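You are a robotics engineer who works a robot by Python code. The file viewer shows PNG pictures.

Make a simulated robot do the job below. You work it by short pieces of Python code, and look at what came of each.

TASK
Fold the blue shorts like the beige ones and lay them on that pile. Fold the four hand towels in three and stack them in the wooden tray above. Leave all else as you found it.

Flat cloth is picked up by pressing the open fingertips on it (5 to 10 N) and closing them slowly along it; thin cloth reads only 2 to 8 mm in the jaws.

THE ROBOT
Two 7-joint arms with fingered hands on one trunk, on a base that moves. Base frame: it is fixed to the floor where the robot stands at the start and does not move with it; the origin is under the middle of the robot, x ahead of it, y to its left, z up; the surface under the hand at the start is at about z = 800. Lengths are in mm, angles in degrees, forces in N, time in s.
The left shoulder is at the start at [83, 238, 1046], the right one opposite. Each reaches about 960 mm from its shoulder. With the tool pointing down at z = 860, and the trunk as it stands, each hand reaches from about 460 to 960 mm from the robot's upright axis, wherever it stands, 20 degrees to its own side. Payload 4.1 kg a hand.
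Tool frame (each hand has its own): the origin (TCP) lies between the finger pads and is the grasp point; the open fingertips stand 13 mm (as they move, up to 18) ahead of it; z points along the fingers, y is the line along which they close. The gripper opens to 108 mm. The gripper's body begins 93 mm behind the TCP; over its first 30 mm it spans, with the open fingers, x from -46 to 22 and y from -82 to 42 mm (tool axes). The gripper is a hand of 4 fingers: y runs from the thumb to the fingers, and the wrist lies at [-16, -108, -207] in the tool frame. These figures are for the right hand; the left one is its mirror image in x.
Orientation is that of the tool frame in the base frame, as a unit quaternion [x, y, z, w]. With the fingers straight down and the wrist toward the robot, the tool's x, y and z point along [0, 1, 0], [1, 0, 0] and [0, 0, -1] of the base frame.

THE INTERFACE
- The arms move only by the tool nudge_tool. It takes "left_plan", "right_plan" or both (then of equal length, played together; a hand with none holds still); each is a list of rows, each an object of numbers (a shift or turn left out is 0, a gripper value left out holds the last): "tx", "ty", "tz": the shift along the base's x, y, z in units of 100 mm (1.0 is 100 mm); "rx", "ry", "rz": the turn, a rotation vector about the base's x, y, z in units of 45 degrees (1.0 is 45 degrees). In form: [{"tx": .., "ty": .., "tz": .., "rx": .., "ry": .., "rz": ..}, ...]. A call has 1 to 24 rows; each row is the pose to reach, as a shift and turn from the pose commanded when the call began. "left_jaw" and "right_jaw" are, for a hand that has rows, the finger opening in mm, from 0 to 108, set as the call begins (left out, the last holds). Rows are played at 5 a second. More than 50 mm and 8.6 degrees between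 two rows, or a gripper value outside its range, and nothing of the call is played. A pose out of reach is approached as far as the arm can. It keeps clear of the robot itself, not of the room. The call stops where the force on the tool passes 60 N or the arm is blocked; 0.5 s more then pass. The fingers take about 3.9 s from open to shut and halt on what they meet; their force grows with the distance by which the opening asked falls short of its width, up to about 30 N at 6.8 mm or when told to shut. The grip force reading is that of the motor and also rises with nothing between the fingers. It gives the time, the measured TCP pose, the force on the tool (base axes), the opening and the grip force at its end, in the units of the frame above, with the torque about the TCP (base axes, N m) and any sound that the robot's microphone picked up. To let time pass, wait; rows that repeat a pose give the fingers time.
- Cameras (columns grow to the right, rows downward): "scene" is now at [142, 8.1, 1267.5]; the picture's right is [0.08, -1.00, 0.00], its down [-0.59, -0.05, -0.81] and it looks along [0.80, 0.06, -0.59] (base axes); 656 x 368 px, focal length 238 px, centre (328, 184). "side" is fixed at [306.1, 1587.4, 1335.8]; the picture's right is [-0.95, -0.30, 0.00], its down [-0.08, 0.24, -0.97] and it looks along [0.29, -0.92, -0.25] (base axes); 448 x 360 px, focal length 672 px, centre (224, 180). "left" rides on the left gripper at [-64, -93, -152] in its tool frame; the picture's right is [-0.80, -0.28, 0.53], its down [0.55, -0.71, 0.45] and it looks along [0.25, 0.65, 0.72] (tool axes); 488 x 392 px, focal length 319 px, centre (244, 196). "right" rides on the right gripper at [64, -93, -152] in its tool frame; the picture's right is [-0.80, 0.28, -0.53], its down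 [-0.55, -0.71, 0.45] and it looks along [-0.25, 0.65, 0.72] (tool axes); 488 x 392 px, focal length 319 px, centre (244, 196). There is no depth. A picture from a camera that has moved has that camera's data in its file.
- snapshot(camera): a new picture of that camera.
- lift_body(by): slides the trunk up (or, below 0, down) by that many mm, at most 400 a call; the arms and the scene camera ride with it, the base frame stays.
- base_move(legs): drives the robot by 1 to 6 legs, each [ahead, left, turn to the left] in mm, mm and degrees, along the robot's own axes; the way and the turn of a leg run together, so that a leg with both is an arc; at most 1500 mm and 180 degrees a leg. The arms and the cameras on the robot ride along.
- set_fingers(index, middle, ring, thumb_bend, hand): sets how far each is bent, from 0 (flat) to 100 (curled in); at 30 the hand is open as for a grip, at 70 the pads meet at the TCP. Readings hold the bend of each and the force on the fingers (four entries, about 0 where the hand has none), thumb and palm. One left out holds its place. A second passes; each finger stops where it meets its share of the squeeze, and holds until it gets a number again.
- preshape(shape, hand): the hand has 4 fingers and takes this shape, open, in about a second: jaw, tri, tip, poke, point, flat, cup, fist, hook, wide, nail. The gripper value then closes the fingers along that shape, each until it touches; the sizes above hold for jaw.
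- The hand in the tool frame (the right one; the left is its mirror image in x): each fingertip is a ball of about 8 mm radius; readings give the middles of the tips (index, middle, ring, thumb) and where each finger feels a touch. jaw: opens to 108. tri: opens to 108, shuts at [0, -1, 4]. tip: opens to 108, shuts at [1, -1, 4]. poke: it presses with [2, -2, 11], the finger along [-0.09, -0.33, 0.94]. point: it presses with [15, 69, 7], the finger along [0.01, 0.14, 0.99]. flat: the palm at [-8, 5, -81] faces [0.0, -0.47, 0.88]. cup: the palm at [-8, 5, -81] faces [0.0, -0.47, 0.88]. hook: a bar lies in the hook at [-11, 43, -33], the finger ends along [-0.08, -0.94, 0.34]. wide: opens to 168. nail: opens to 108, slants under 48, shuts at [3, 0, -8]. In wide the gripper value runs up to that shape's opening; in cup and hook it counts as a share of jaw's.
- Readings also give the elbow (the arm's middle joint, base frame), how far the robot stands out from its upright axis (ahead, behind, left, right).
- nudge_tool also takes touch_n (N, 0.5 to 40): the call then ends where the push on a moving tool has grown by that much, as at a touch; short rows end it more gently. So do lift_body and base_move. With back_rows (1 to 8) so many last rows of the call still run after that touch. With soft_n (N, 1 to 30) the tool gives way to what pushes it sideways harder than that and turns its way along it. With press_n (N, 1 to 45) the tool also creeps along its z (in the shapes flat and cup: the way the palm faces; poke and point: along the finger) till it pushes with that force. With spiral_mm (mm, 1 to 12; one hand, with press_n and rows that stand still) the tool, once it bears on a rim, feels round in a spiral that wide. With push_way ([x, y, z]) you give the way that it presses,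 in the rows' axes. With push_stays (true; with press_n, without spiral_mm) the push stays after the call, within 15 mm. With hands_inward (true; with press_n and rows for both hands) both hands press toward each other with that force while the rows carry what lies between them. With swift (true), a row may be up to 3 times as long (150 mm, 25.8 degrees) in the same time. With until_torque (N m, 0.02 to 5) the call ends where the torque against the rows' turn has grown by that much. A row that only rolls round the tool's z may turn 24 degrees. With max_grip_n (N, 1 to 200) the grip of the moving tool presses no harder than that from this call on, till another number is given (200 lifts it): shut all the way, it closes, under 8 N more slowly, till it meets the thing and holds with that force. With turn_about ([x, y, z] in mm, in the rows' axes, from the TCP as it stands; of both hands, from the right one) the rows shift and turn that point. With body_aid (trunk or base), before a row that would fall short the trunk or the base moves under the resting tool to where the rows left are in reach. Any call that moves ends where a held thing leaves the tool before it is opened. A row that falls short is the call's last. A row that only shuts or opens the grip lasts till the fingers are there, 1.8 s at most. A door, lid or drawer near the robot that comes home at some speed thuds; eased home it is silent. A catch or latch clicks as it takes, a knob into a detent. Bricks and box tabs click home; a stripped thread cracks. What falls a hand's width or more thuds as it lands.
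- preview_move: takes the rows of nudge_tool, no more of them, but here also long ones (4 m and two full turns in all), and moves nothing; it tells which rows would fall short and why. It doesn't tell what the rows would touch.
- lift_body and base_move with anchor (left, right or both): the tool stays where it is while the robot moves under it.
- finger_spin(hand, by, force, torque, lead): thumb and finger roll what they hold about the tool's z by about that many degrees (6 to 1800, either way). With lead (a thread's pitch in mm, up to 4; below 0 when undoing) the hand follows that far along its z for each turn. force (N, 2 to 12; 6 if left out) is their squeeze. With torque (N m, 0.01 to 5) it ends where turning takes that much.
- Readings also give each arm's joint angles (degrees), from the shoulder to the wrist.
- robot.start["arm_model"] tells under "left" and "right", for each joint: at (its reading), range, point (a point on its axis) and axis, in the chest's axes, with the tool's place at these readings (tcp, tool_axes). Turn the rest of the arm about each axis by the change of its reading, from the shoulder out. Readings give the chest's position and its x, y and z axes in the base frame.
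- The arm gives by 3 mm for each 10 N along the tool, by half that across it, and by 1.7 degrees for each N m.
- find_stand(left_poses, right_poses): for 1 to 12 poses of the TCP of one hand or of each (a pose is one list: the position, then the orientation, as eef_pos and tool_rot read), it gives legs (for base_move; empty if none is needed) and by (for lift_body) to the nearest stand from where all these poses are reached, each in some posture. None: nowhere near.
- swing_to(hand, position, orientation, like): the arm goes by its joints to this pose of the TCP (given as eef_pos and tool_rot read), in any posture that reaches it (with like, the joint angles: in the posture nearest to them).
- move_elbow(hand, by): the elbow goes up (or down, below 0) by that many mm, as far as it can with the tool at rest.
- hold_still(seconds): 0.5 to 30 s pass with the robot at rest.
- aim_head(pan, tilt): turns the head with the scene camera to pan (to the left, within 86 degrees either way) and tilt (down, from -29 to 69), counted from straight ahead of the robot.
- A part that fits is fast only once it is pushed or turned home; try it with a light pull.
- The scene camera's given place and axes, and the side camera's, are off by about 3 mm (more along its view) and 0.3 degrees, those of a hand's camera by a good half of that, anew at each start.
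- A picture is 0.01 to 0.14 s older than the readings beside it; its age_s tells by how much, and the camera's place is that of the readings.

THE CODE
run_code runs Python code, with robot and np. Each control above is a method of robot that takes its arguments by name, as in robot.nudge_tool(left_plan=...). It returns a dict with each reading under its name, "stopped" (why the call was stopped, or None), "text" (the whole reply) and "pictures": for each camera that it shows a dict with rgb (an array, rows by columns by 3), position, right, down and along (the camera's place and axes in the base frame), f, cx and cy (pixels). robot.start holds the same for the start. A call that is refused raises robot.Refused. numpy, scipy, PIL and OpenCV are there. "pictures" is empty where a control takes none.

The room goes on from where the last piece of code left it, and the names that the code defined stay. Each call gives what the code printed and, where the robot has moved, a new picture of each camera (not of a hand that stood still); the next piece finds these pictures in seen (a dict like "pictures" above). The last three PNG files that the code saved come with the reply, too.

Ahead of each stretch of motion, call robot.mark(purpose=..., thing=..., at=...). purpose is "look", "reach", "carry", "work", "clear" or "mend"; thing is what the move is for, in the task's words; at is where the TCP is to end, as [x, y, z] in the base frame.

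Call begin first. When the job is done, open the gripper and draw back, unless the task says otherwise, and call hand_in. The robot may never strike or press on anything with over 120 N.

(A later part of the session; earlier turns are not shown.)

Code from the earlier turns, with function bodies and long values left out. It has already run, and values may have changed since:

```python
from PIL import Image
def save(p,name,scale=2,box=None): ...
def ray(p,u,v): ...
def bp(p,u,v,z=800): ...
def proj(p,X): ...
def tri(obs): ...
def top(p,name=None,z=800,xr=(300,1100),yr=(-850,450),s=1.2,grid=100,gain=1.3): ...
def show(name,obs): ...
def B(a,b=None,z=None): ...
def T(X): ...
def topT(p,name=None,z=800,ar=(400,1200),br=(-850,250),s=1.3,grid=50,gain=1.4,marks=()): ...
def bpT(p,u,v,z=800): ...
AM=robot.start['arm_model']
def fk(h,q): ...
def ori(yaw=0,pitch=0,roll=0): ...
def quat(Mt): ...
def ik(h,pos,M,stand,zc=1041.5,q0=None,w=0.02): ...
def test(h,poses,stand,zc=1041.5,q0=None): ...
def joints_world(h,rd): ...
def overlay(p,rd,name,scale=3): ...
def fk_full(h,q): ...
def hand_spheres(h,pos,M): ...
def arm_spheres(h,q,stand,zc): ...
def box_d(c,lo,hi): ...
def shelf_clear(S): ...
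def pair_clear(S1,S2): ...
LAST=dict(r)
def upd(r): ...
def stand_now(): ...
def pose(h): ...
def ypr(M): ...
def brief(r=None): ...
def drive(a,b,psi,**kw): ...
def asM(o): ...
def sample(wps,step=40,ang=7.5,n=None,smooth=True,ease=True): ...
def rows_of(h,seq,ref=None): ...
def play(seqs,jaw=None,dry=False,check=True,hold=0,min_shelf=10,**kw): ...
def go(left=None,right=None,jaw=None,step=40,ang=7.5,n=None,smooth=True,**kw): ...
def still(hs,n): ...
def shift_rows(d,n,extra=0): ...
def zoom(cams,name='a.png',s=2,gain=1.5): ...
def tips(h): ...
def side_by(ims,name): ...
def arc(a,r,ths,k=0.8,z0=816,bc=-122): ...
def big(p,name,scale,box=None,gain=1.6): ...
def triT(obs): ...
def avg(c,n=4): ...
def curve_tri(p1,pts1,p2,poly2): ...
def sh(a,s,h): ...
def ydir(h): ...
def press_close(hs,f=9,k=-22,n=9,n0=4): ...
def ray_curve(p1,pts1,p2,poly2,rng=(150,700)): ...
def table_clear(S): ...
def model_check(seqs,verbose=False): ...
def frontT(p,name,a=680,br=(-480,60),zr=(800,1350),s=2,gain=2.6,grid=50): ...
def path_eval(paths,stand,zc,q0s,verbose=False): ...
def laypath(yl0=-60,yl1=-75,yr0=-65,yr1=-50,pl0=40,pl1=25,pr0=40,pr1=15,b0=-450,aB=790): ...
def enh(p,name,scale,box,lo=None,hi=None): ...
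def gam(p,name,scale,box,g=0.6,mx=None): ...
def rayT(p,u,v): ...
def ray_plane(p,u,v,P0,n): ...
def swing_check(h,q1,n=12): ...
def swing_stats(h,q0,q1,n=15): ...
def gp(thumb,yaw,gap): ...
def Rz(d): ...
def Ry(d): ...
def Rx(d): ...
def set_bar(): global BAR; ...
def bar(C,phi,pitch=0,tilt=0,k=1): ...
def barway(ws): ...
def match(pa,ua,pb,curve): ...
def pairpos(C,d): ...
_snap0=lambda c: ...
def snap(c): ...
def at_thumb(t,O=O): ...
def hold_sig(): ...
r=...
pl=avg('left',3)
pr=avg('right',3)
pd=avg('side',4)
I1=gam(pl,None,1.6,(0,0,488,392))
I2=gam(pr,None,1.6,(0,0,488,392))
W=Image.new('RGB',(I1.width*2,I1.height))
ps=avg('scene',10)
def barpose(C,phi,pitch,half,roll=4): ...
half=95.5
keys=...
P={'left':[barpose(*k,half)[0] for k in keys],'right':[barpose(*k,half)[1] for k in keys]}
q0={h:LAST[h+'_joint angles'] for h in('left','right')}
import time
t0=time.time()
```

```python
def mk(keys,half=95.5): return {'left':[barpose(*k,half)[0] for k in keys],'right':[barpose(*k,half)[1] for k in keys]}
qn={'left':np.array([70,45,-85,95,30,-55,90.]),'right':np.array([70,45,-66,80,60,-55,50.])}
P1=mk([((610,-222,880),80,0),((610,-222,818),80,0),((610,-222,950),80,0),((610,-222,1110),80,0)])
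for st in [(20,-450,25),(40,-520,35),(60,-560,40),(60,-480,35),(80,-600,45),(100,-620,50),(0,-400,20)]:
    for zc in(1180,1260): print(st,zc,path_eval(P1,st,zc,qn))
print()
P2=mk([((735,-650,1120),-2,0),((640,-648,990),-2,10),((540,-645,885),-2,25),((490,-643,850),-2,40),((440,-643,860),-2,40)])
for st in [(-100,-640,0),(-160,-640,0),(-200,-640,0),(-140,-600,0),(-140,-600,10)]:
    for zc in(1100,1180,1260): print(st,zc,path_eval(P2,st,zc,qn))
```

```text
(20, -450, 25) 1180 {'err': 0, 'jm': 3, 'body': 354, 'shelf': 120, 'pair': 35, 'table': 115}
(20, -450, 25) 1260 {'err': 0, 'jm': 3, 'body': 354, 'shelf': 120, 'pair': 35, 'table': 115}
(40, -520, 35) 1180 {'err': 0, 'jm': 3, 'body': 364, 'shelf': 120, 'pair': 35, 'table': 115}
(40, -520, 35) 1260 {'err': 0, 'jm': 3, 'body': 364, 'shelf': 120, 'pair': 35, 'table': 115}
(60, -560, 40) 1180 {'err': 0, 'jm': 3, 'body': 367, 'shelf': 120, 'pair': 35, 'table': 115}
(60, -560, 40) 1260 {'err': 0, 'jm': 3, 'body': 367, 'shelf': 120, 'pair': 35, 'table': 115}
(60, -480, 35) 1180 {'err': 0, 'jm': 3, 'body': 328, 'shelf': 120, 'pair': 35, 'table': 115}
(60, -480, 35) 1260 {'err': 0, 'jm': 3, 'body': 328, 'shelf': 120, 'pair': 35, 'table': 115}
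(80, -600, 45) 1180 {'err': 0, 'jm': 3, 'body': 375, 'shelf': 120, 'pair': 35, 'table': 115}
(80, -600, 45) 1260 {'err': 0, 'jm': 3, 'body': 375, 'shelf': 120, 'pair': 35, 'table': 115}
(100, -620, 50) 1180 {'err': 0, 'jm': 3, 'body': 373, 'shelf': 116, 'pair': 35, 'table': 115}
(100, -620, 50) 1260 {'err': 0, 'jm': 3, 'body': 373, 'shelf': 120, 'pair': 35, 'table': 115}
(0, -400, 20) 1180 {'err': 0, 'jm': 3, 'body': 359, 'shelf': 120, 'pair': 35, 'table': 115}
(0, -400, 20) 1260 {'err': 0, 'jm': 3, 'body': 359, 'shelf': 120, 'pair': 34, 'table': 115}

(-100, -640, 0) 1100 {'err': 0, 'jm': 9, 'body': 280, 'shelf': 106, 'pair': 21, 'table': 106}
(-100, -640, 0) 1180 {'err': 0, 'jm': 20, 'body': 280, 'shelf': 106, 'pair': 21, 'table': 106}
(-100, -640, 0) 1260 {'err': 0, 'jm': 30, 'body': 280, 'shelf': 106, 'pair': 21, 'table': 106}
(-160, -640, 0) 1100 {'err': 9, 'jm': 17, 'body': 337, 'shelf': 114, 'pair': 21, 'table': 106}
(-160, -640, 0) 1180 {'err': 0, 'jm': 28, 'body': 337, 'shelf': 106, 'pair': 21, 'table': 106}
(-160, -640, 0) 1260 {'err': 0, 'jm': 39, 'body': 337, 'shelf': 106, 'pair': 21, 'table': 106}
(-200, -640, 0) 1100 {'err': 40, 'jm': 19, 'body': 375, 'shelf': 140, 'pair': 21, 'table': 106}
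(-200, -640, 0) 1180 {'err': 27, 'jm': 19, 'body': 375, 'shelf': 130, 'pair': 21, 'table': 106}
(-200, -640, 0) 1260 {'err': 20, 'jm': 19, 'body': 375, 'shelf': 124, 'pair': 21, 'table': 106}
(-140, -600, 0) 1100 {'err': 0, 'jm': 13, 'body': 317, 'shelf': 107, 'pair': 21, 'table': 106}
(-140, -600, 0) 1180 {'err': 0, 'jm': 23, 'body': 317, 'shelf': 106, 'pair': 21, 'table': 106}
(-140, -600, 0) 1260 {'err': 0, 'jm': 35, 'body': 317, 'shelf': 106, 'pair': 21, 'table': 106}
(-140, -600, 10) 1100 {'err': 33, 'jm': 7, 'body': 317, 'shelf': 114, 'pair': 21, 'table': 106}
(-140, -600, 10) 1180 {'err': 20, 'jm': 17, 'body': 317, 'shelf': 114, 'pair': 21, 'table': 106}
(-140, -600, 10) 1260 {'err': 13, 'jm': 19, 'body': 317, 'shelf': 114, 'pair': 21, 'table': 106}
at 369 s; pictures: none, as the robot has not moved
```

```python
print(path_eval(P1,(40,-520,35),1240,qn,True))
print(path_eval(P1,(60,-600,40),1240,qn,True))
print(LAST['text'][-900:])
```

```text
left [ 516. -205.  880.] (80, 0, -4) 0 [  66.   20.  -83.  106.   40. -112.  142.] elbow [ 244.  -48. 1103.] bd 365
right [ 704. -239.  880.] (80, 0, 4) 0 [ 60.  49. -71.  92.  71. -42.  13.] elbow [ 616. -673. 1151.] bd 555
left [ 516. -205.  818.] (80, 0, -4) 0 [  62.   18.  -88.  100.   35. -106.  142.] elbow [ 237.  -60. 1076.] bd 364
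right [ 704. -239.  818.] (80, 0, 4) 0 [ 56.  46. -72.  87.  69. -38.  10.] elbow [ 606. -662. 1118.] bd 547
left [ 516. -205.  950.] (80, 0, -4) 0 [  77.   24.  -84.  112.   53. -112.  147.] elbow [ 263.  -33. 1182.] bd 364
right [ 704. -239.  950.] (80, 0, 4) 0 [ 65.  53. -68.  97.  76. -47.  14.] elbow [ 624. -680. 1189.] bd 561
left [ 516. -205. 1110.] (80, 0, -4) 0 [  97.   31.  -78.  116.   75. -112.  147.] elbow [ 263.  -30. 1331.] bd 364
right [ 704. -239. 1110.] (80, 0, 4) 0 [ 77.  58. -62.  99.  88. -59.  14.] elbow [ 630. -681. 1272.] bd 565
{'err': 0, 'jm': 3, 'body': 364, 'shelf': 120, 'pair': 35, 'table': 115}
left [ 516. -205.  880.] (80, 0, -4) 0 [  65.   24.  -82.  105.   36. -106.  132.] elbow [ 202.  -92. 1105.] bd 391
right [ 704. -239.  880.] (80, 0, 4) 0 [ 61.  46. -72.  89.  67. -42.  20.] elbow [ 645. -681. 1148.] bd 553
left [ 516. -205.  818.] (80, 0, -4) 0 [  61.   22.  -86.   98.   32. -100.  133.] elbow [ 197. -105. 1078.] bd 391
right [ 704. -239.  818.] (80, 0, 4) 0 [ 58.  43. -73.  83.  65. -37.  17.] elbow [ 632. -671. 1115.] bd 544
left [ 516. -205.  950.] (80, 0, -4) 0 [  69.   26.  -76.  110.   42. -112.  131.] elbow [ 209.  -82. 1140.] bd 392
right [ 704. -239.  950.] (80, 0, 4) 0 [ 66.  50. -69.  94.  71. -47.  21.] elbow [ 654. -687. 1187.] bd 560
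left [ 516. -205. 1110.] (80, 0, -4) 0 [  91.   34.  -74.  115.   67. -112.  135.] elbow [ 219.  -69. 1299.] bd 391
right [ 704. -239. 1110.] (80, 0, 4) 0 [ 78.  55. -63.  96.  84. -60.  20.] elbow [ 660. -687. 1271.] bd 564
{'err': 0, 'jm': 3, 'body': 391, 'shelf': 120, 'pair': 35, 'table': 115}
8.4, 61.4, -0.4], [6.5, -61.0, 1.6]]
left_joint angles: [35.7, 73.6, -8.9, 130.9, 67.6, -94.6, 51.1]
left_elbow: [234.0, 587.0, 989.0]
right_eef_pos: [550.9, -110.9, 958.1]
right_tool_rot: [0.707, 0.707, -0.001, 0.0]
right_ft_force: [0.1, 0.1, 0.0]
right_torque: [0.01, 0.0, 0.0]
right_finger_gap: 107.9
right_grip_force: 0.1
right_shape: jaw
right_bend: [30.0, 30.0, 30.0, 30.0]
right_finger forces: [0.0, 0.1, 0.1, 0.0, 0.0, 0.0]
right_fingertips: [[8.7, 60.9, 3.8], [-9.6, 62.4, 4.5], [-28.1, 62.2, 0.2], [-6.5, -61.0, 2.0]]
right_joint angles: [83.1, 56.6, -51.9, 116.5, -112.1, 96.4, -107.3]
right_elbow: [403.0, -453.0, 1109.0]
trunk travel left (down, up): [-548.0, 392.0]
robot x, y, heading: [0.6, 1.8, 0.3]
stands out: [640.0, 290.0, 670.0, 530.0]
chest position: [3.9, 0.8, 1041.5]
chest axes: [[1.0, 0.0, -0.0038], [0.0, 1.0, -0.0009], [0.0038, 0.0009, 1.0]]
head pan, tilt: [-38.0, 36.1]
at 369 s; pictures: none, as the robot has not moved
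```

```python
def mk1(yl):
    P=mk([((610,-222,880),80,0),((610,-222,818),80,0),((610,-222,950),80,0),((610,-235,1100),76,0)])
    P['left']=[(p,(o[0]-80+yl,o[1],o[2])) for p,o in P['left']];return P
for yl in(80,72):
  for st in [(40,-640,40),(60,-680,45),(20,-680,40),(0,-620,35),(80,-700,52),(40,-720,48)]:
    print(yl,st,path_eval(mk1(yl),st,1260,qn))
```

```text
80 (40, -640, 40) {'err': 0, 'jm': 3, 'body': 428, 'shelf': 120, 'pair': 35, 'table': 115}
80 (60, -680, 45) {'err': 0, 'jm': 7, 'body': 439, 'shelf': 120, 'pair': 35, 'table': 115}
80 (20, -680, 40) {'err': 0, 'jm': 8, 'body': 464, 'shelf': 120, 'pair': 35, 'table': 115}
80 (0, -620, 35) {'err': 0, 'jm': 3, 'body': 447, 'shelf': 120, 'pair': 35, 'table': 115}
80 (80, -700, 52) {'err': 0, 'jm': 11, 'body': 436, 'shelf': 120, 'pair': 35, 'table': 115}
80 (40, -720, 48) {'err': 0, 'jm': 14, 'body': 458, 'shelf': 120, 'pair': 35, 'table': 115}
72 (40, -640, 40) {'err': 0, 'jm': 8, 'body': 424, 'shelf': 120, 'pair': 48, 'table': 115}
72 (60, -680, 45) {'err': 0, 'jm': 13, 'body': 437, 'shelf': 120, 'pair': 48, 'table': 115}
72 (20, -680, 40) {'err': 0, 'jm': 14, 'body': 464, 'shelf': 120, 'pair': 48, 'table': 115}
72 (0, -620, 35) {'err': 0, 'jm': 7, 'body': 444, 'shelf': 120, 'pair': 48, 'table': 115}
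72 (80, -700, 52) {'err': 0, 'jm': 17, 'body': 437, 'shelf': 120, 'pair': 48, 'table': 115}
72 (40, -720, 48) {'err': 0, 'jm': 20, 'body': 463, 'shelf': 120, 'pair': 48, 'table': 115}
at 369 s; pictures: none, as the robot has not moved
```

```python
robot.mark(purpose='reach',thing='blue shorts (crotch line)',at=B(516,-205,820).tolist())
r=upd(robot.lift_body(by=80));r=drive(20,-680,40);brief(r)
go(left=[((516,-205,895),ori(74,0,-4))],right=[((704,-239,895),ori(81,0,4))],jaw=80,dry=True)
ps=avg('scene',6);topT(ps,'t1.png',z=815,ar=(420,800),br=(-500,130),s=2.0,gain=2.2)
```

```text
stopped: None | t 373.3 {}
left [493.5 -37.3 959.3] ypr [47.6 -7.7 -2.9] F [-0.   0.6 -0.5] gap 24.6 grip 0.1 ff [0.1, 0.1, 0.0, 0.0, 0.0, 0.0] q [ 79.  49. -89.  87.  61. -57.  76.]
right [ 794.3 -321.5  965.1] ypr [42.8 -8.1  2.9] F [ 0.6  0.2 -0.4] gap 27.9 grip 0.0 ff [0.0, 0.0, 0.0, 0.0, 0.0, 0.0] q [ 70.  40. -66.  68.  63. -61.  42.]
stand [  16.3 -685.    39.4] 1256.9
6 rows {'shelf': 95, 'pair': 46, 'table': 192, 'err': 0} reach ok
at 373 s; pictures: scene, right, left, side, t1.png
```

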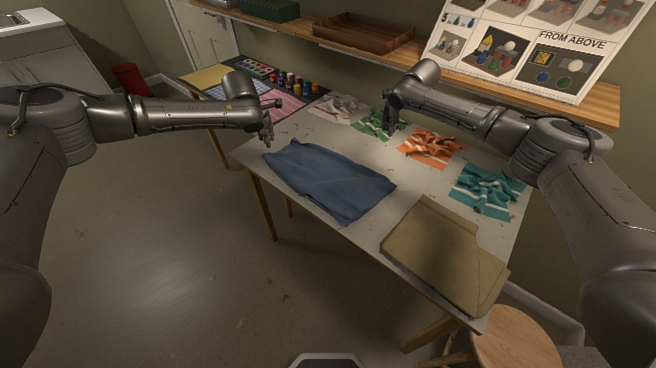

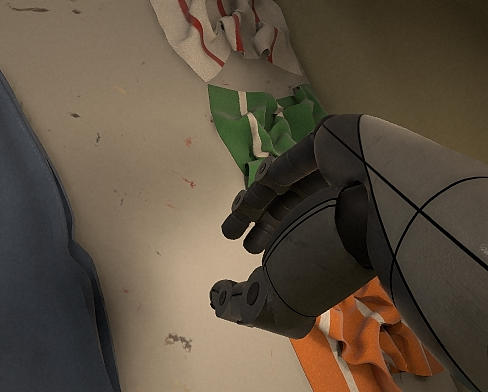

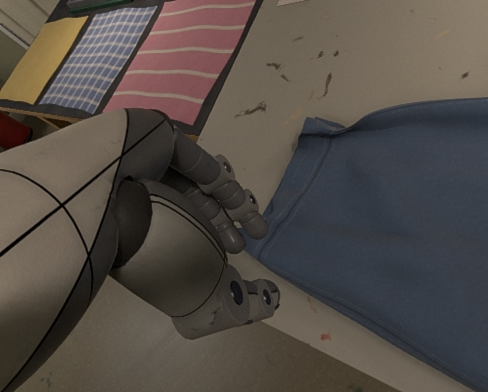

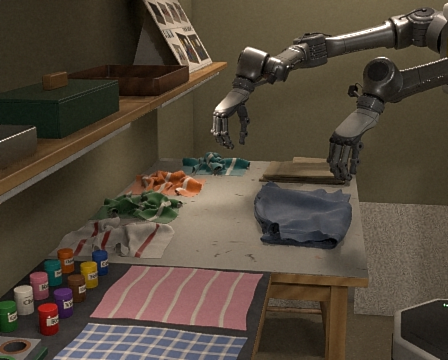

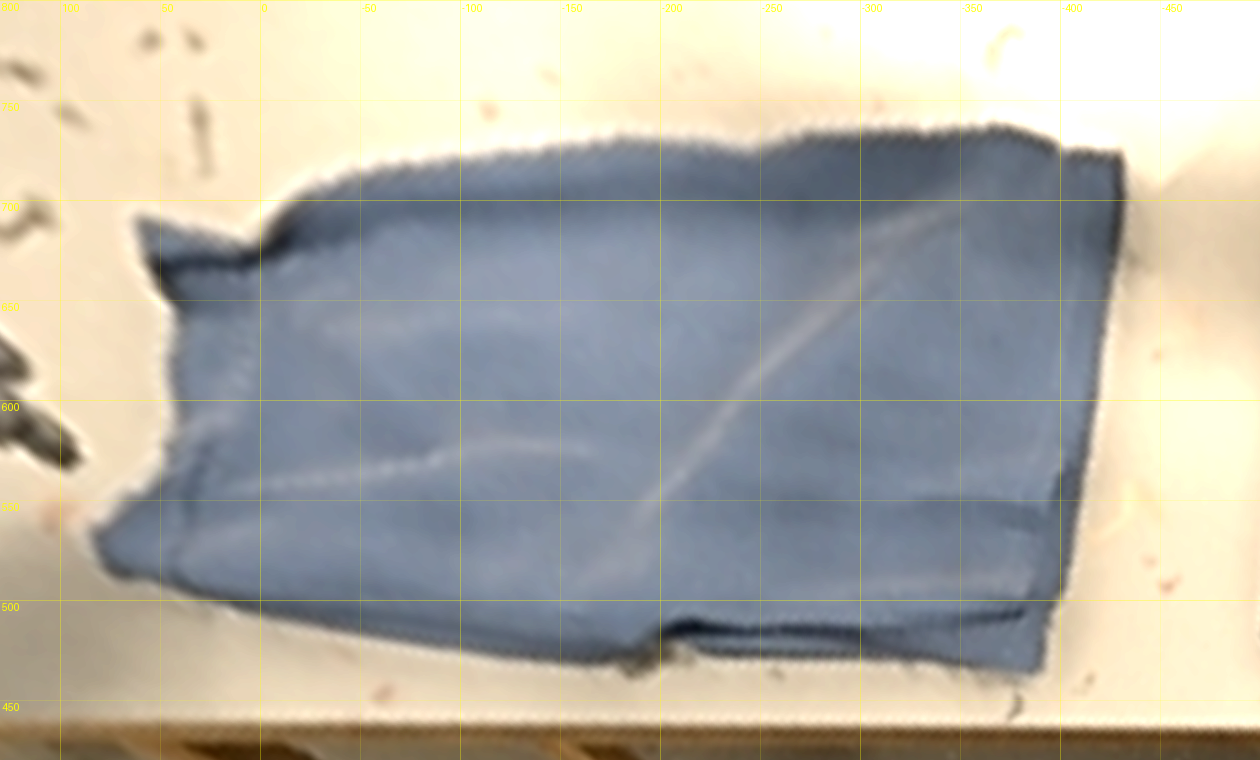

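```python
r=go(left=[((514,-192,905),ori(73,0,-4)),((516,-200,865),ori(75,0,-4))],right=[((703,-236,905),ori(79,0,4)),((699,-233,865),ori(81,0,4))],jaw=80,n=10);brief(r)
print(tips('left'),tips('right'))
pl=avg('left',3);pr=avg('right',3)
I1=gam(pl,None,1.6,(0,0,488,392));I2=gam(pr,None,1.6,(0,0,488,392));W=Image.new('RGB',(I1.width*2,I1.height));W.paste(I1,(0,0));W.paste(I2,(I1.width,0));W.save('r.png')
mk_=[t[:2] for h in('left','right') for t in tips(h)]
I1=topT(pl,None,z=812,ar=(430,780),br=(-400,0),s=1.8,gain=1.8,marks=mk_);I2=topT(pr,None,z=812,ar=(430,780),br=(-400,0),s=1.8,gain=1.8,marks=mk_)
W=Image.new('RGB',(I1.width*2,I1.height));W.paste(I1,(0,0));W.paste(I2,(I1.width,0));W.save('t2.png')
```

```text
10 rows {'shelf': 90, 'pair': 39, 'table': 162, 'err': 0} reach ok
stopped: None | t 376.5 {}
left [ 515.9 -200.1  865.7] ypr [74.8 -0.  -3.9] F [ 1.1  0.  -0.2] gap 83.2 grip 0.1 ff [0.0, 0.1, 0.0, 0.1, 0.0, 0.0] q [ 72.  30. -93.  94.  40. -84. 127.]
right [ 699.4 -234.   865. ] ypr [80.9  0.1  4.4] F [-0.2  1.4  0.7] gap 79.6 grip 0.1 ff [0.0, 0.1, 0.0, 0.0, 0.0, 0.1] q [ 65.  28. -64.  58.  76. -44.  -2.]
stand [  16.4 -685.1   39.4] 1257.9
[[ 537.  -156.1  861.6]
 [ 520.1 -151.9  860.4]
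 [ 501.2 -146.2  863.7]
 [ 499.5 -244.   862.3]] [[ 697.7 -186.5  861.7]
 [ 715.4 -188.9  860.9]
 [ 734.8 -190.8  862.5]
 [ 695.8 -282.3  861.7]]
at 377 s; pictures: scene, right, left, side, r.png, t2.png
```

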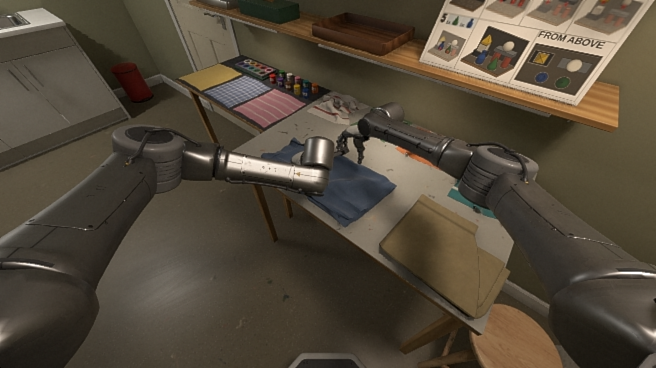

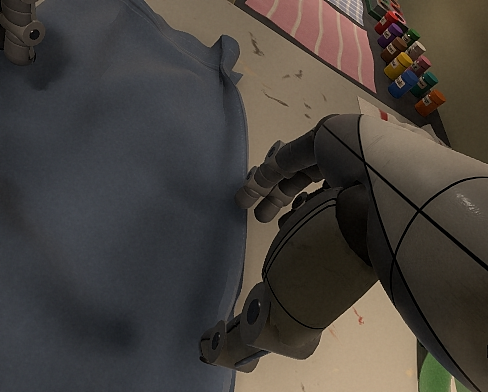

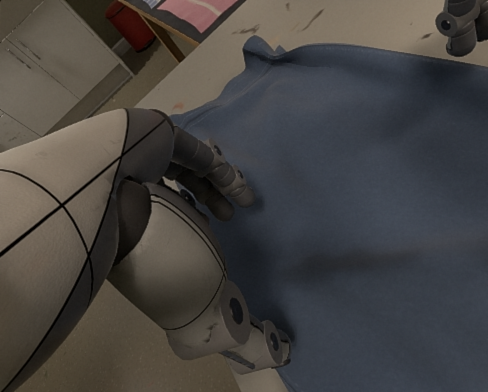

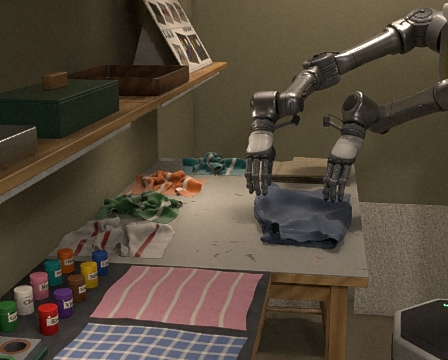

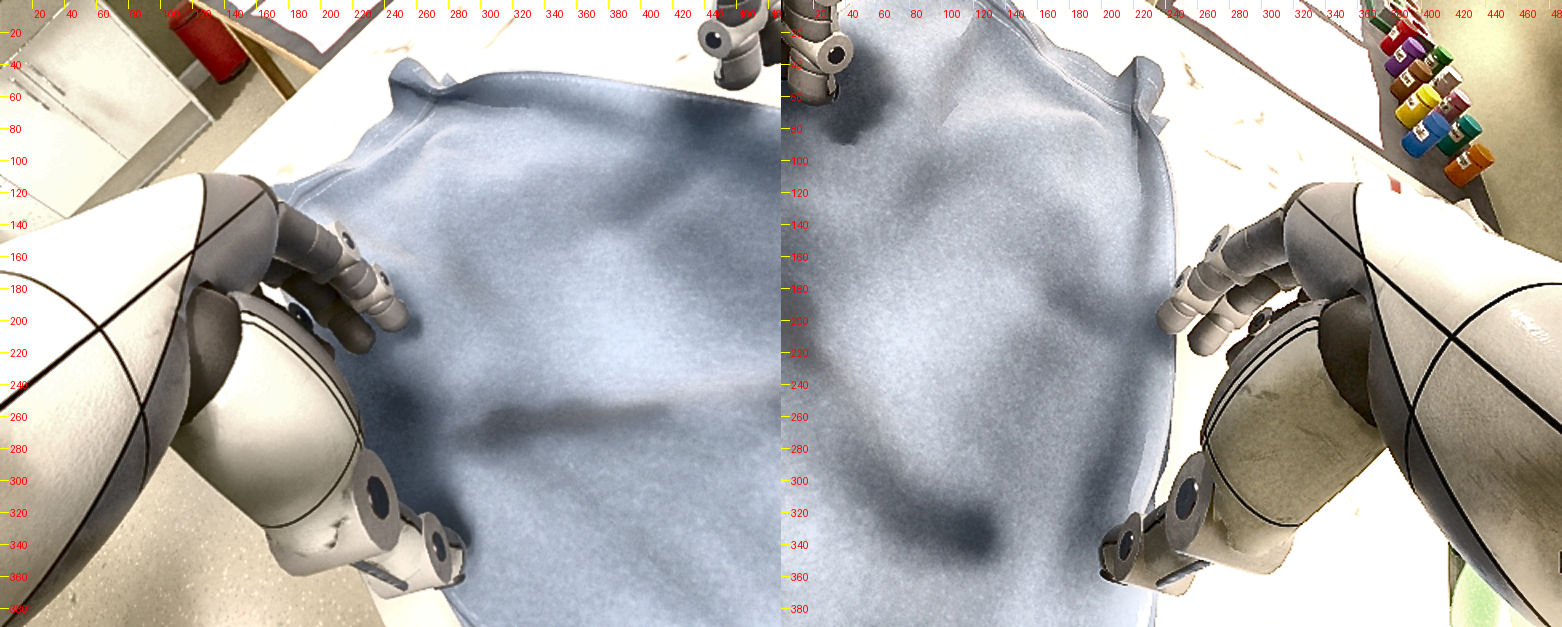

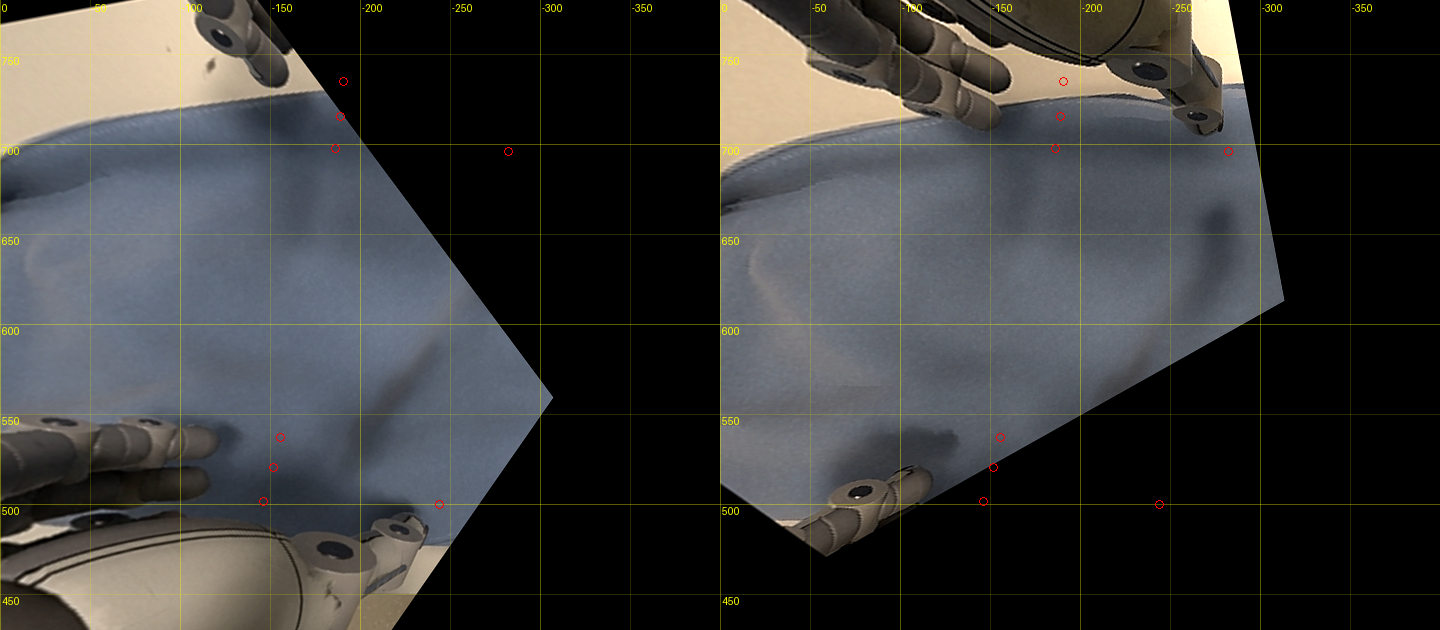

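```python
r=go(left=[((517,-200,823),ori(76,0,-4))],right=[((692,-232,823),ori(81,0,4))],n=4);brief(r)
robot.mark(purpose='work',thing='blue shorts (pinch up the cross fold)',at=B(517,-200,816).tolist())
r=press_close(['left','right'],f=9,k=0,n=14,n0=4);hold_sig()
pl=avg('left',3);pr=avg('right',3);pd=avg('side',4)
I1=gam(pl,None,1.6,(0,0,488,392));I2=gam(pr,None,1.6,(0,0,488,392));W=Image.new('RGB',(I1.width*2,I1.height));W.paste(I1,(0,0));W.paste(I2,(I1.width,0));W.save('r.png')
gam(pd,'d.png',6,(210,130,400,260))
```

```text
4 rows {'shelf': 142, 'pair': 30, 'table': 120, 'err': 0} reach ok
stopped: None | t 378.6 {}
left [ 517.2 -200.2  822.7] ypr [76.1  0.1 -3.9] F [ 0.5 -0.7  0.6] gap 49.6 grip 1.1 ff [0.0, 0.0, 0.1, 0.0, 0.0, 0.1] q [ 70.  27. -95.  88.  38. -82. 129.]
right [ 691.8 -231.5  823.1] ypr [80.9  0.1  3.7] F [-0.4 -0.5  1.5] gap 79.6 grip 0.0 ff [0.1, 0.0, 0.0, 0.1, 0.0, 0.0] q [ 63.  24. -67.  54.  76. -40.  -4.]
stand [  16.4 -685.1   39.4] 1257.0
stopped: None | t 379.8 {}
left [ 517.9 -199.9  815.7] ypr [76.1  0.2 -3.9] F [ 0.8 -0.3  9.9] gap 48.1 grip 0.6 ff [0.0, 0.1, 0.0, 0.0, 0.0, 0.0] q [ 69.  26. -95.  87.  37. -81. 129.]
right [ 691.1 -231.9  818.1] ypr [81.   0.5  3.4] F [-0.  -0.2  5.6] gap 79.8 grip 0.0 ff [0.0, 0.0, 0.0, 0.0, 0.0, 0.0] q [ 63.  24. -67.  53.  77. -40.  -5.]
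stand [  16.4 -685.1   39.4] 1257.2
stopped: None | t 387.1 {}
left [ 518.7 -200.4  816. ] ypr [76.   0.4 -4.1] F [3.4 0.4 9.1] gap 6.3 grip 29.7 ff [0.1, 0.1, 0.0, 0.1, 0.1, 0.0] q [ 69.  26. -95.  86.  37. -81. 129.]
right [ 690.6 -231.6  817.8] ypr [80.9  0.2  3.6] F [-2.2 -1.3  9.3] gap 0.0 grip 30.4 ff [0.1, 0.0, 0.1, 0.0, 0.0, 0.0] q [ 63.  24. -67.  52.  77. -40.  -5.]
stand [  16.4 -685.1   39.4] 1257.1
[[[-4.0, 13.0, 5.3], [9.2, 10.0, 4.4], [26.6, 5.9, -0.4], [-3.5, -0.5, -0.7]], [[9.0, 2.1, 4.3], [-9.2, 6.3, 3.9], [-28.0, 3.4, 1.7], [0.0, -15.6, 2.3]]]
left [14.8 17.2 30.8] right [20.  23.8 33.8]
at 387 s; pictures: scene, right, left, side, r.png, d.png
```

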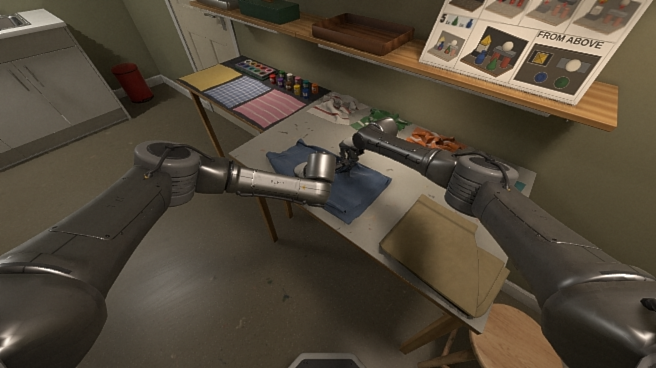

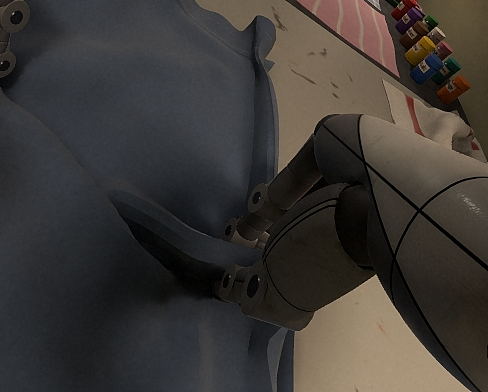

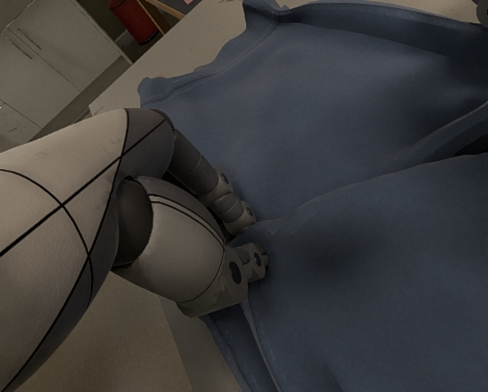

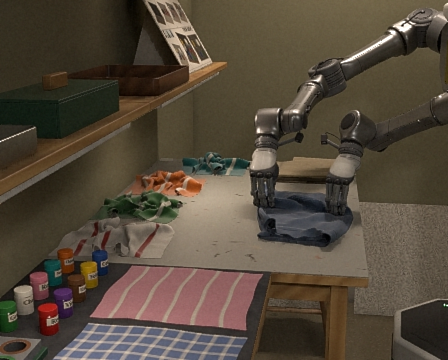

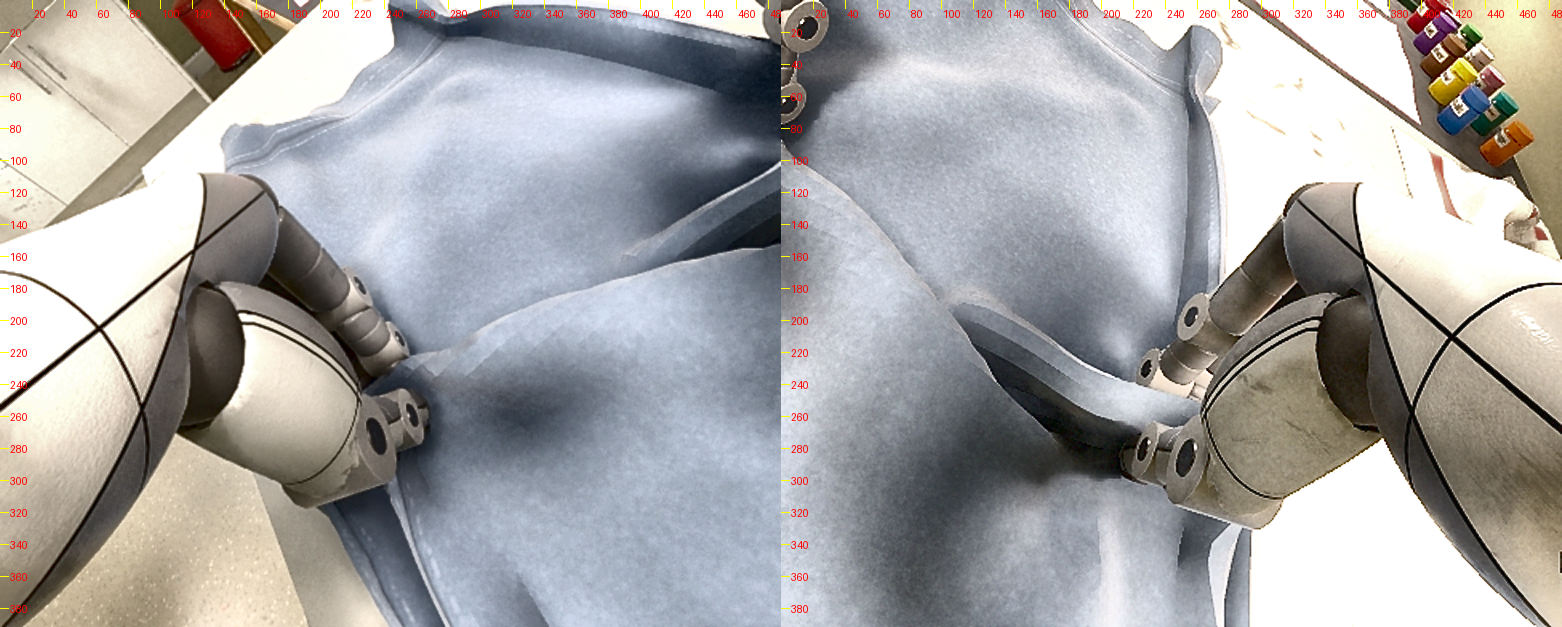

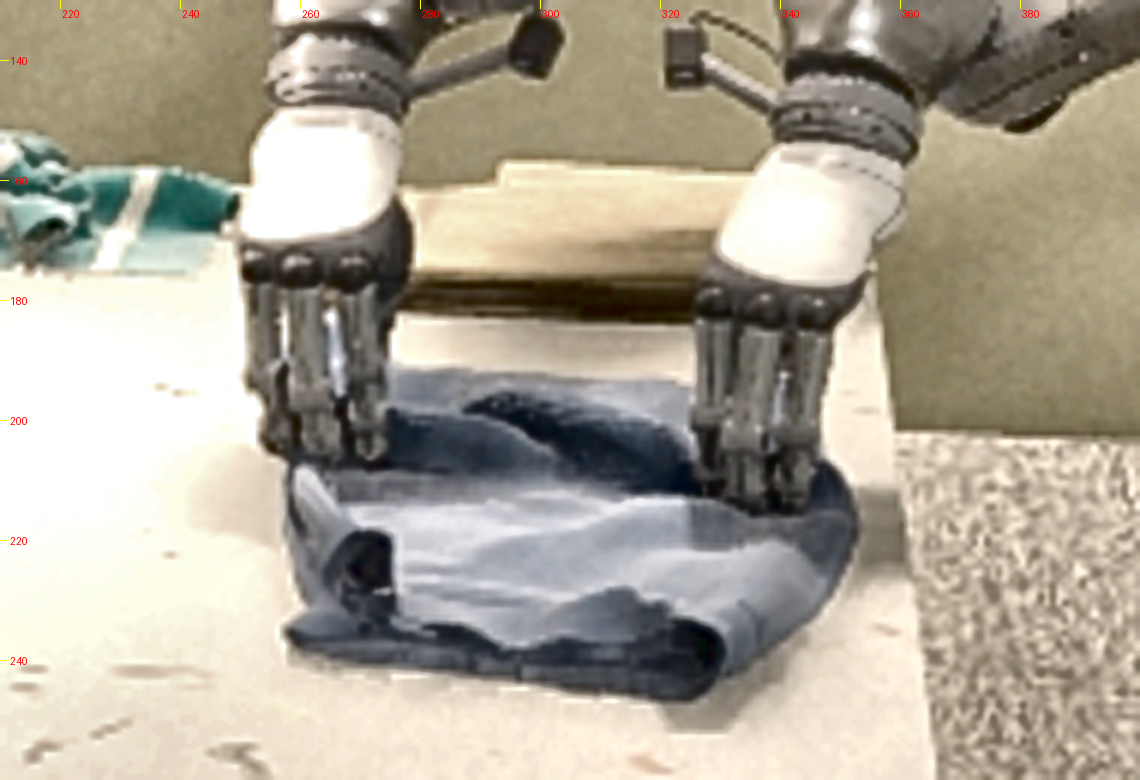

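```python
robot.mark(purpose='carry',thing='blue shorts',at=B(516,-200,960).tolist())
r=go(left=[((516,-200,950),ori(76,0,-4))],right=[((693,-232,952),ori(81,0,4))],n=9);brief(r);hold_sig()
pl=avg('left',3);pr=avg('right',3);pd=avg('side',4);ps=avg('scene',4)
I1=gam(pl,None,1.6,(0,0,488,392));I2=gam(pr,None,1.6,(0,0,488,392));W=Image.new('RGB',(I1.width*2,I1.height));W.paste(I1,(0,0));W.paste(I2,(I1.width,0));W.save('r.png')
gam(pd,'d.png',6,(210,130,400,260));gam(ps,'s.png',6,(240,110,420,240))
```

```text
9 rows {'shelf': 129, 'pair': 27, 'table': 140, 'err': 0} reach ok
stopped: None | t 389.4 {}
left [ 515.8 -200.3  945.1] ypr [76.2 -0.3 -3.8] F [ 0.9 -0.1 -1.8] gap 1.5 grip 29.6 ff [0.0, 0.1, 0.0, 0.0, 0.1, 0.0] q [ 78.  34. -88. 100.  47. -91. 126.]
right [ 692.8 -232.3  947.5] ypr [81.3 -0.3  4. ] F [-0.4  1.5 -0.8] gap 0.0 grip 30.1 ff [0.1, 0.0, 0.0, 0.0, 0.0, 0.0] q [ 70.  33. -64.  68.  76. -50.   6.]
stand [  16.4 -685.1   39.4] 1257.1
left [16.2 17.3 30.2] right [20.  24.9 33.8]
at 390 s; pictures: scene, right, left, side, r.png, d.png, s.png
```

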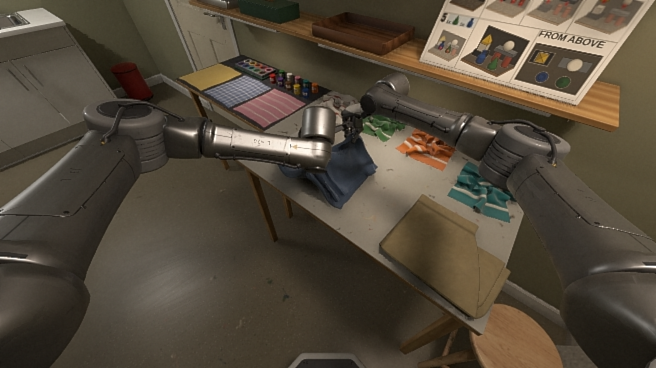

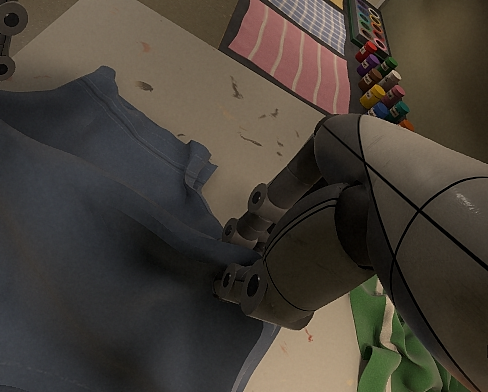

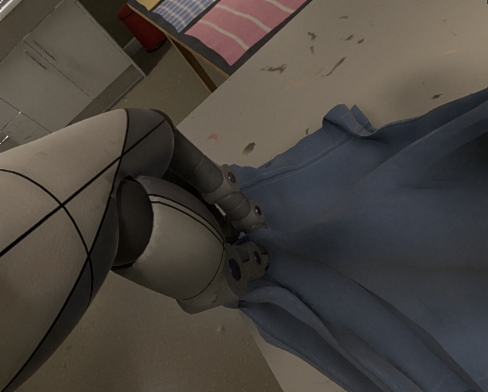

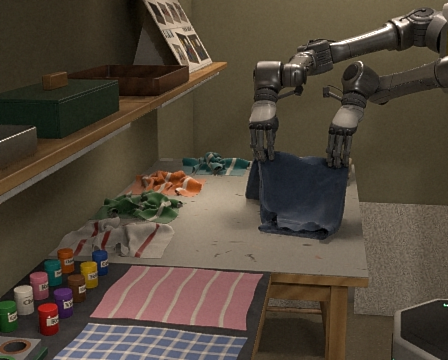

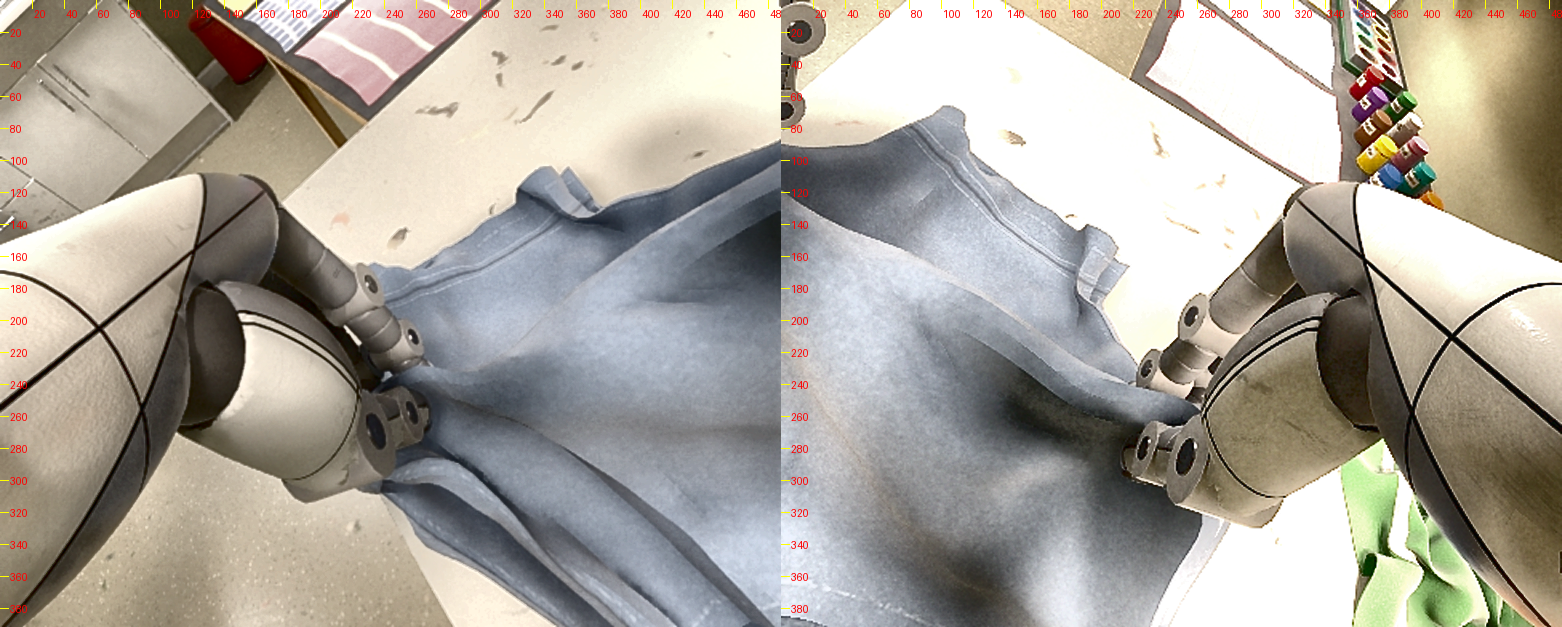

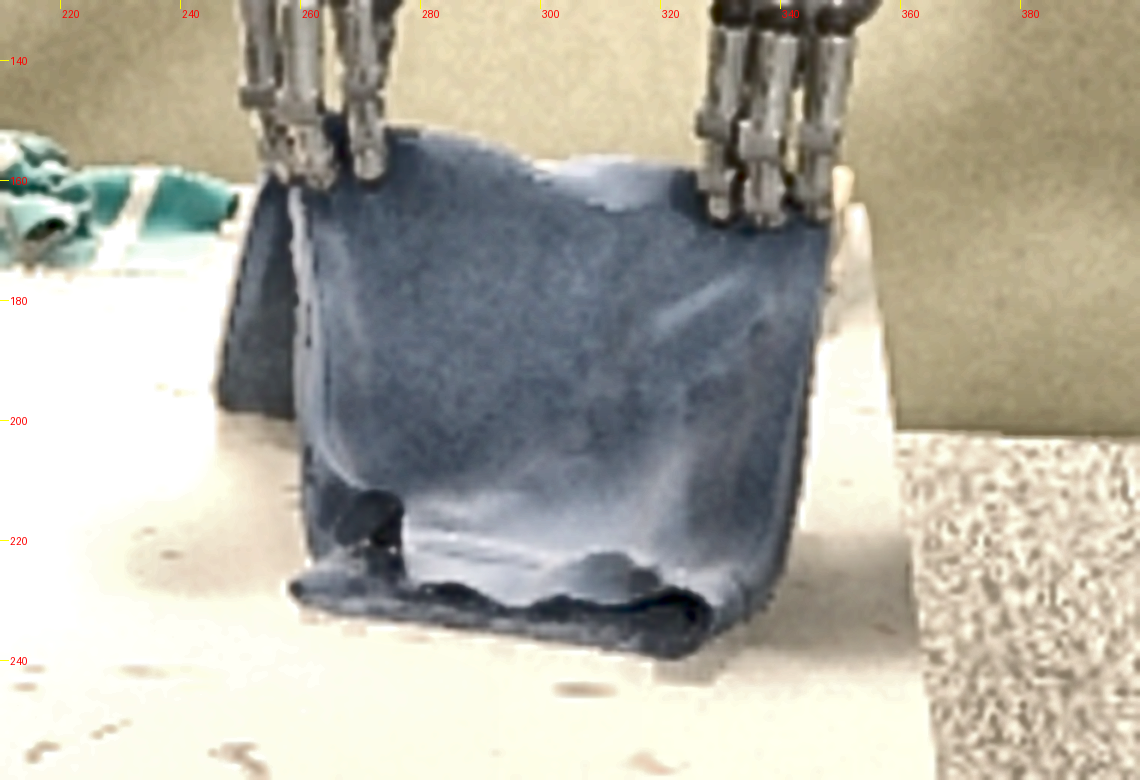

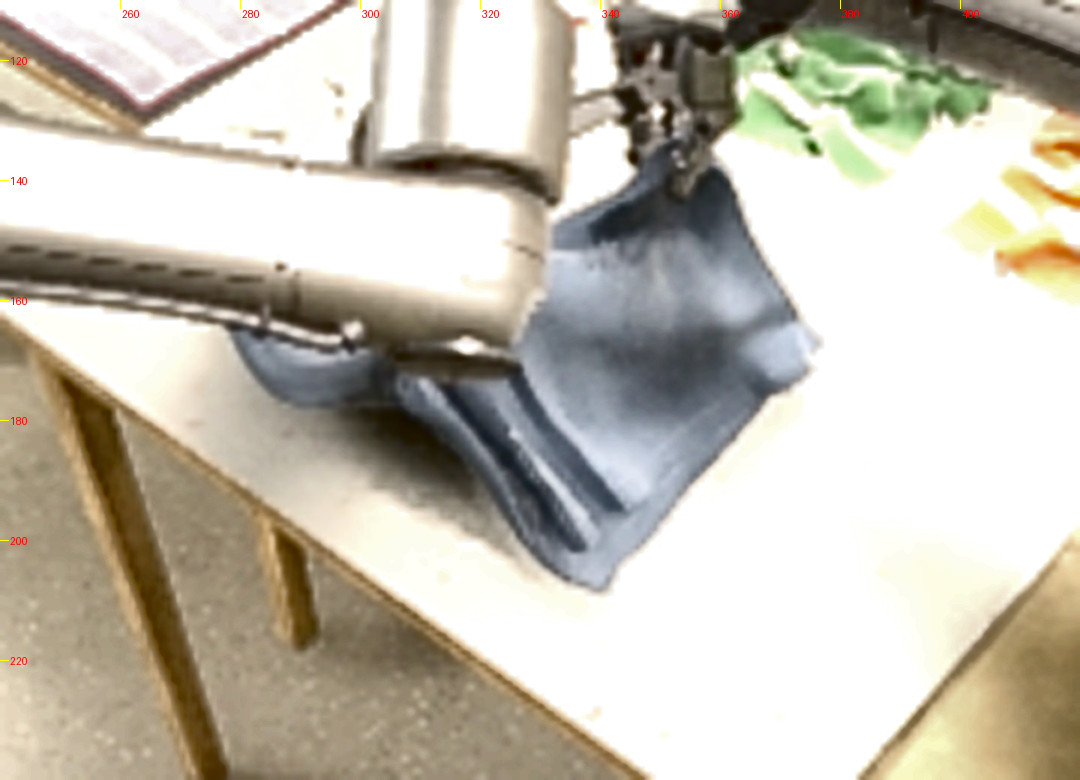

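```python
robot.mark(purpose='carry',thing='blue shorts (to the beige pile)',at=B(485,-560,850).tolist())
r=go(left=[((516,-202,1120),ori(75,0,-4))],right=[((694,-236,1120),ori(80,0,4))],n=8);brief(r);hold_sig()
pd0=snap('side')
r=drive(-130,-640,0);brief(r);hold_sig()
pd=avg('side',4);ps=avg('scene',4)
gam(pd0,'d0.png',5,(210,70,400,260));gam(pd,'d.png',6,(220,50,400,220));gam(ps,'s.png',4,(220,60,440,260))
```

```text
8 rows {'shelf': 133, 'pair': 32, 'table': 283, 'err': 0} reach ok
stopped: None | t 392.4 {}
left [ 515.3 -201.9 1119.3] ypr [75.2  0.1 -4.2] F [ 1.7  0.1 -1.5] gap 1.5 grip 30.3 ff [0.0, 0.0, 0.0, 0.0, 0.1, 0.0] q [  90.   40.  -78.  106.   61. -100.  120.]
right [ 694.3 -236.1 1120. ] ypr [80.3  0.1  4.4] F [-1.3  1.3 -1.9] gap 0.0 grip 30.2 ff [0.0, 0.0, 0.1, 0.0, 0.1, 0.0] q [ 81.  39. -60.  74.  84. -63.  10.]
stand [  16.4 -685.1   39.4] 1256.4
left [15.1 17.3 30.2] right [20.  24.9 33.8] 
stopped: None | t 396.1 {}
left [ 564.2 -585.  1119.2] ypr [35.5  0.1 -4.2] F [ 1.2 -0.3 -1.2] gap 1.5 grip 30.4 ff [0.0, 0.0, 0.0, 0.0, 0.0, 0.0] q [  90.   40.  -78.  106.   61. -100.  120.]
right [ 680.5 -725.5 1120.2] ypr [40.2 -0.1  4.1] F [-0.8  2.7 -1.4] gap 0.0 grip 30.7 ff [0.0, 0.1, 0.0, 0.0, 0.0, 0.0] q [ 81.  39. -60.  74.  83. -63.  10.]
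stand [-125.6 -638.9   -0.5] 1256.4
left [14.1 17.3 29.9] right [20.  24.9 33.5]
at 400 s; pictures: scene, right, left, side, d0.png, d.png, s.png
```

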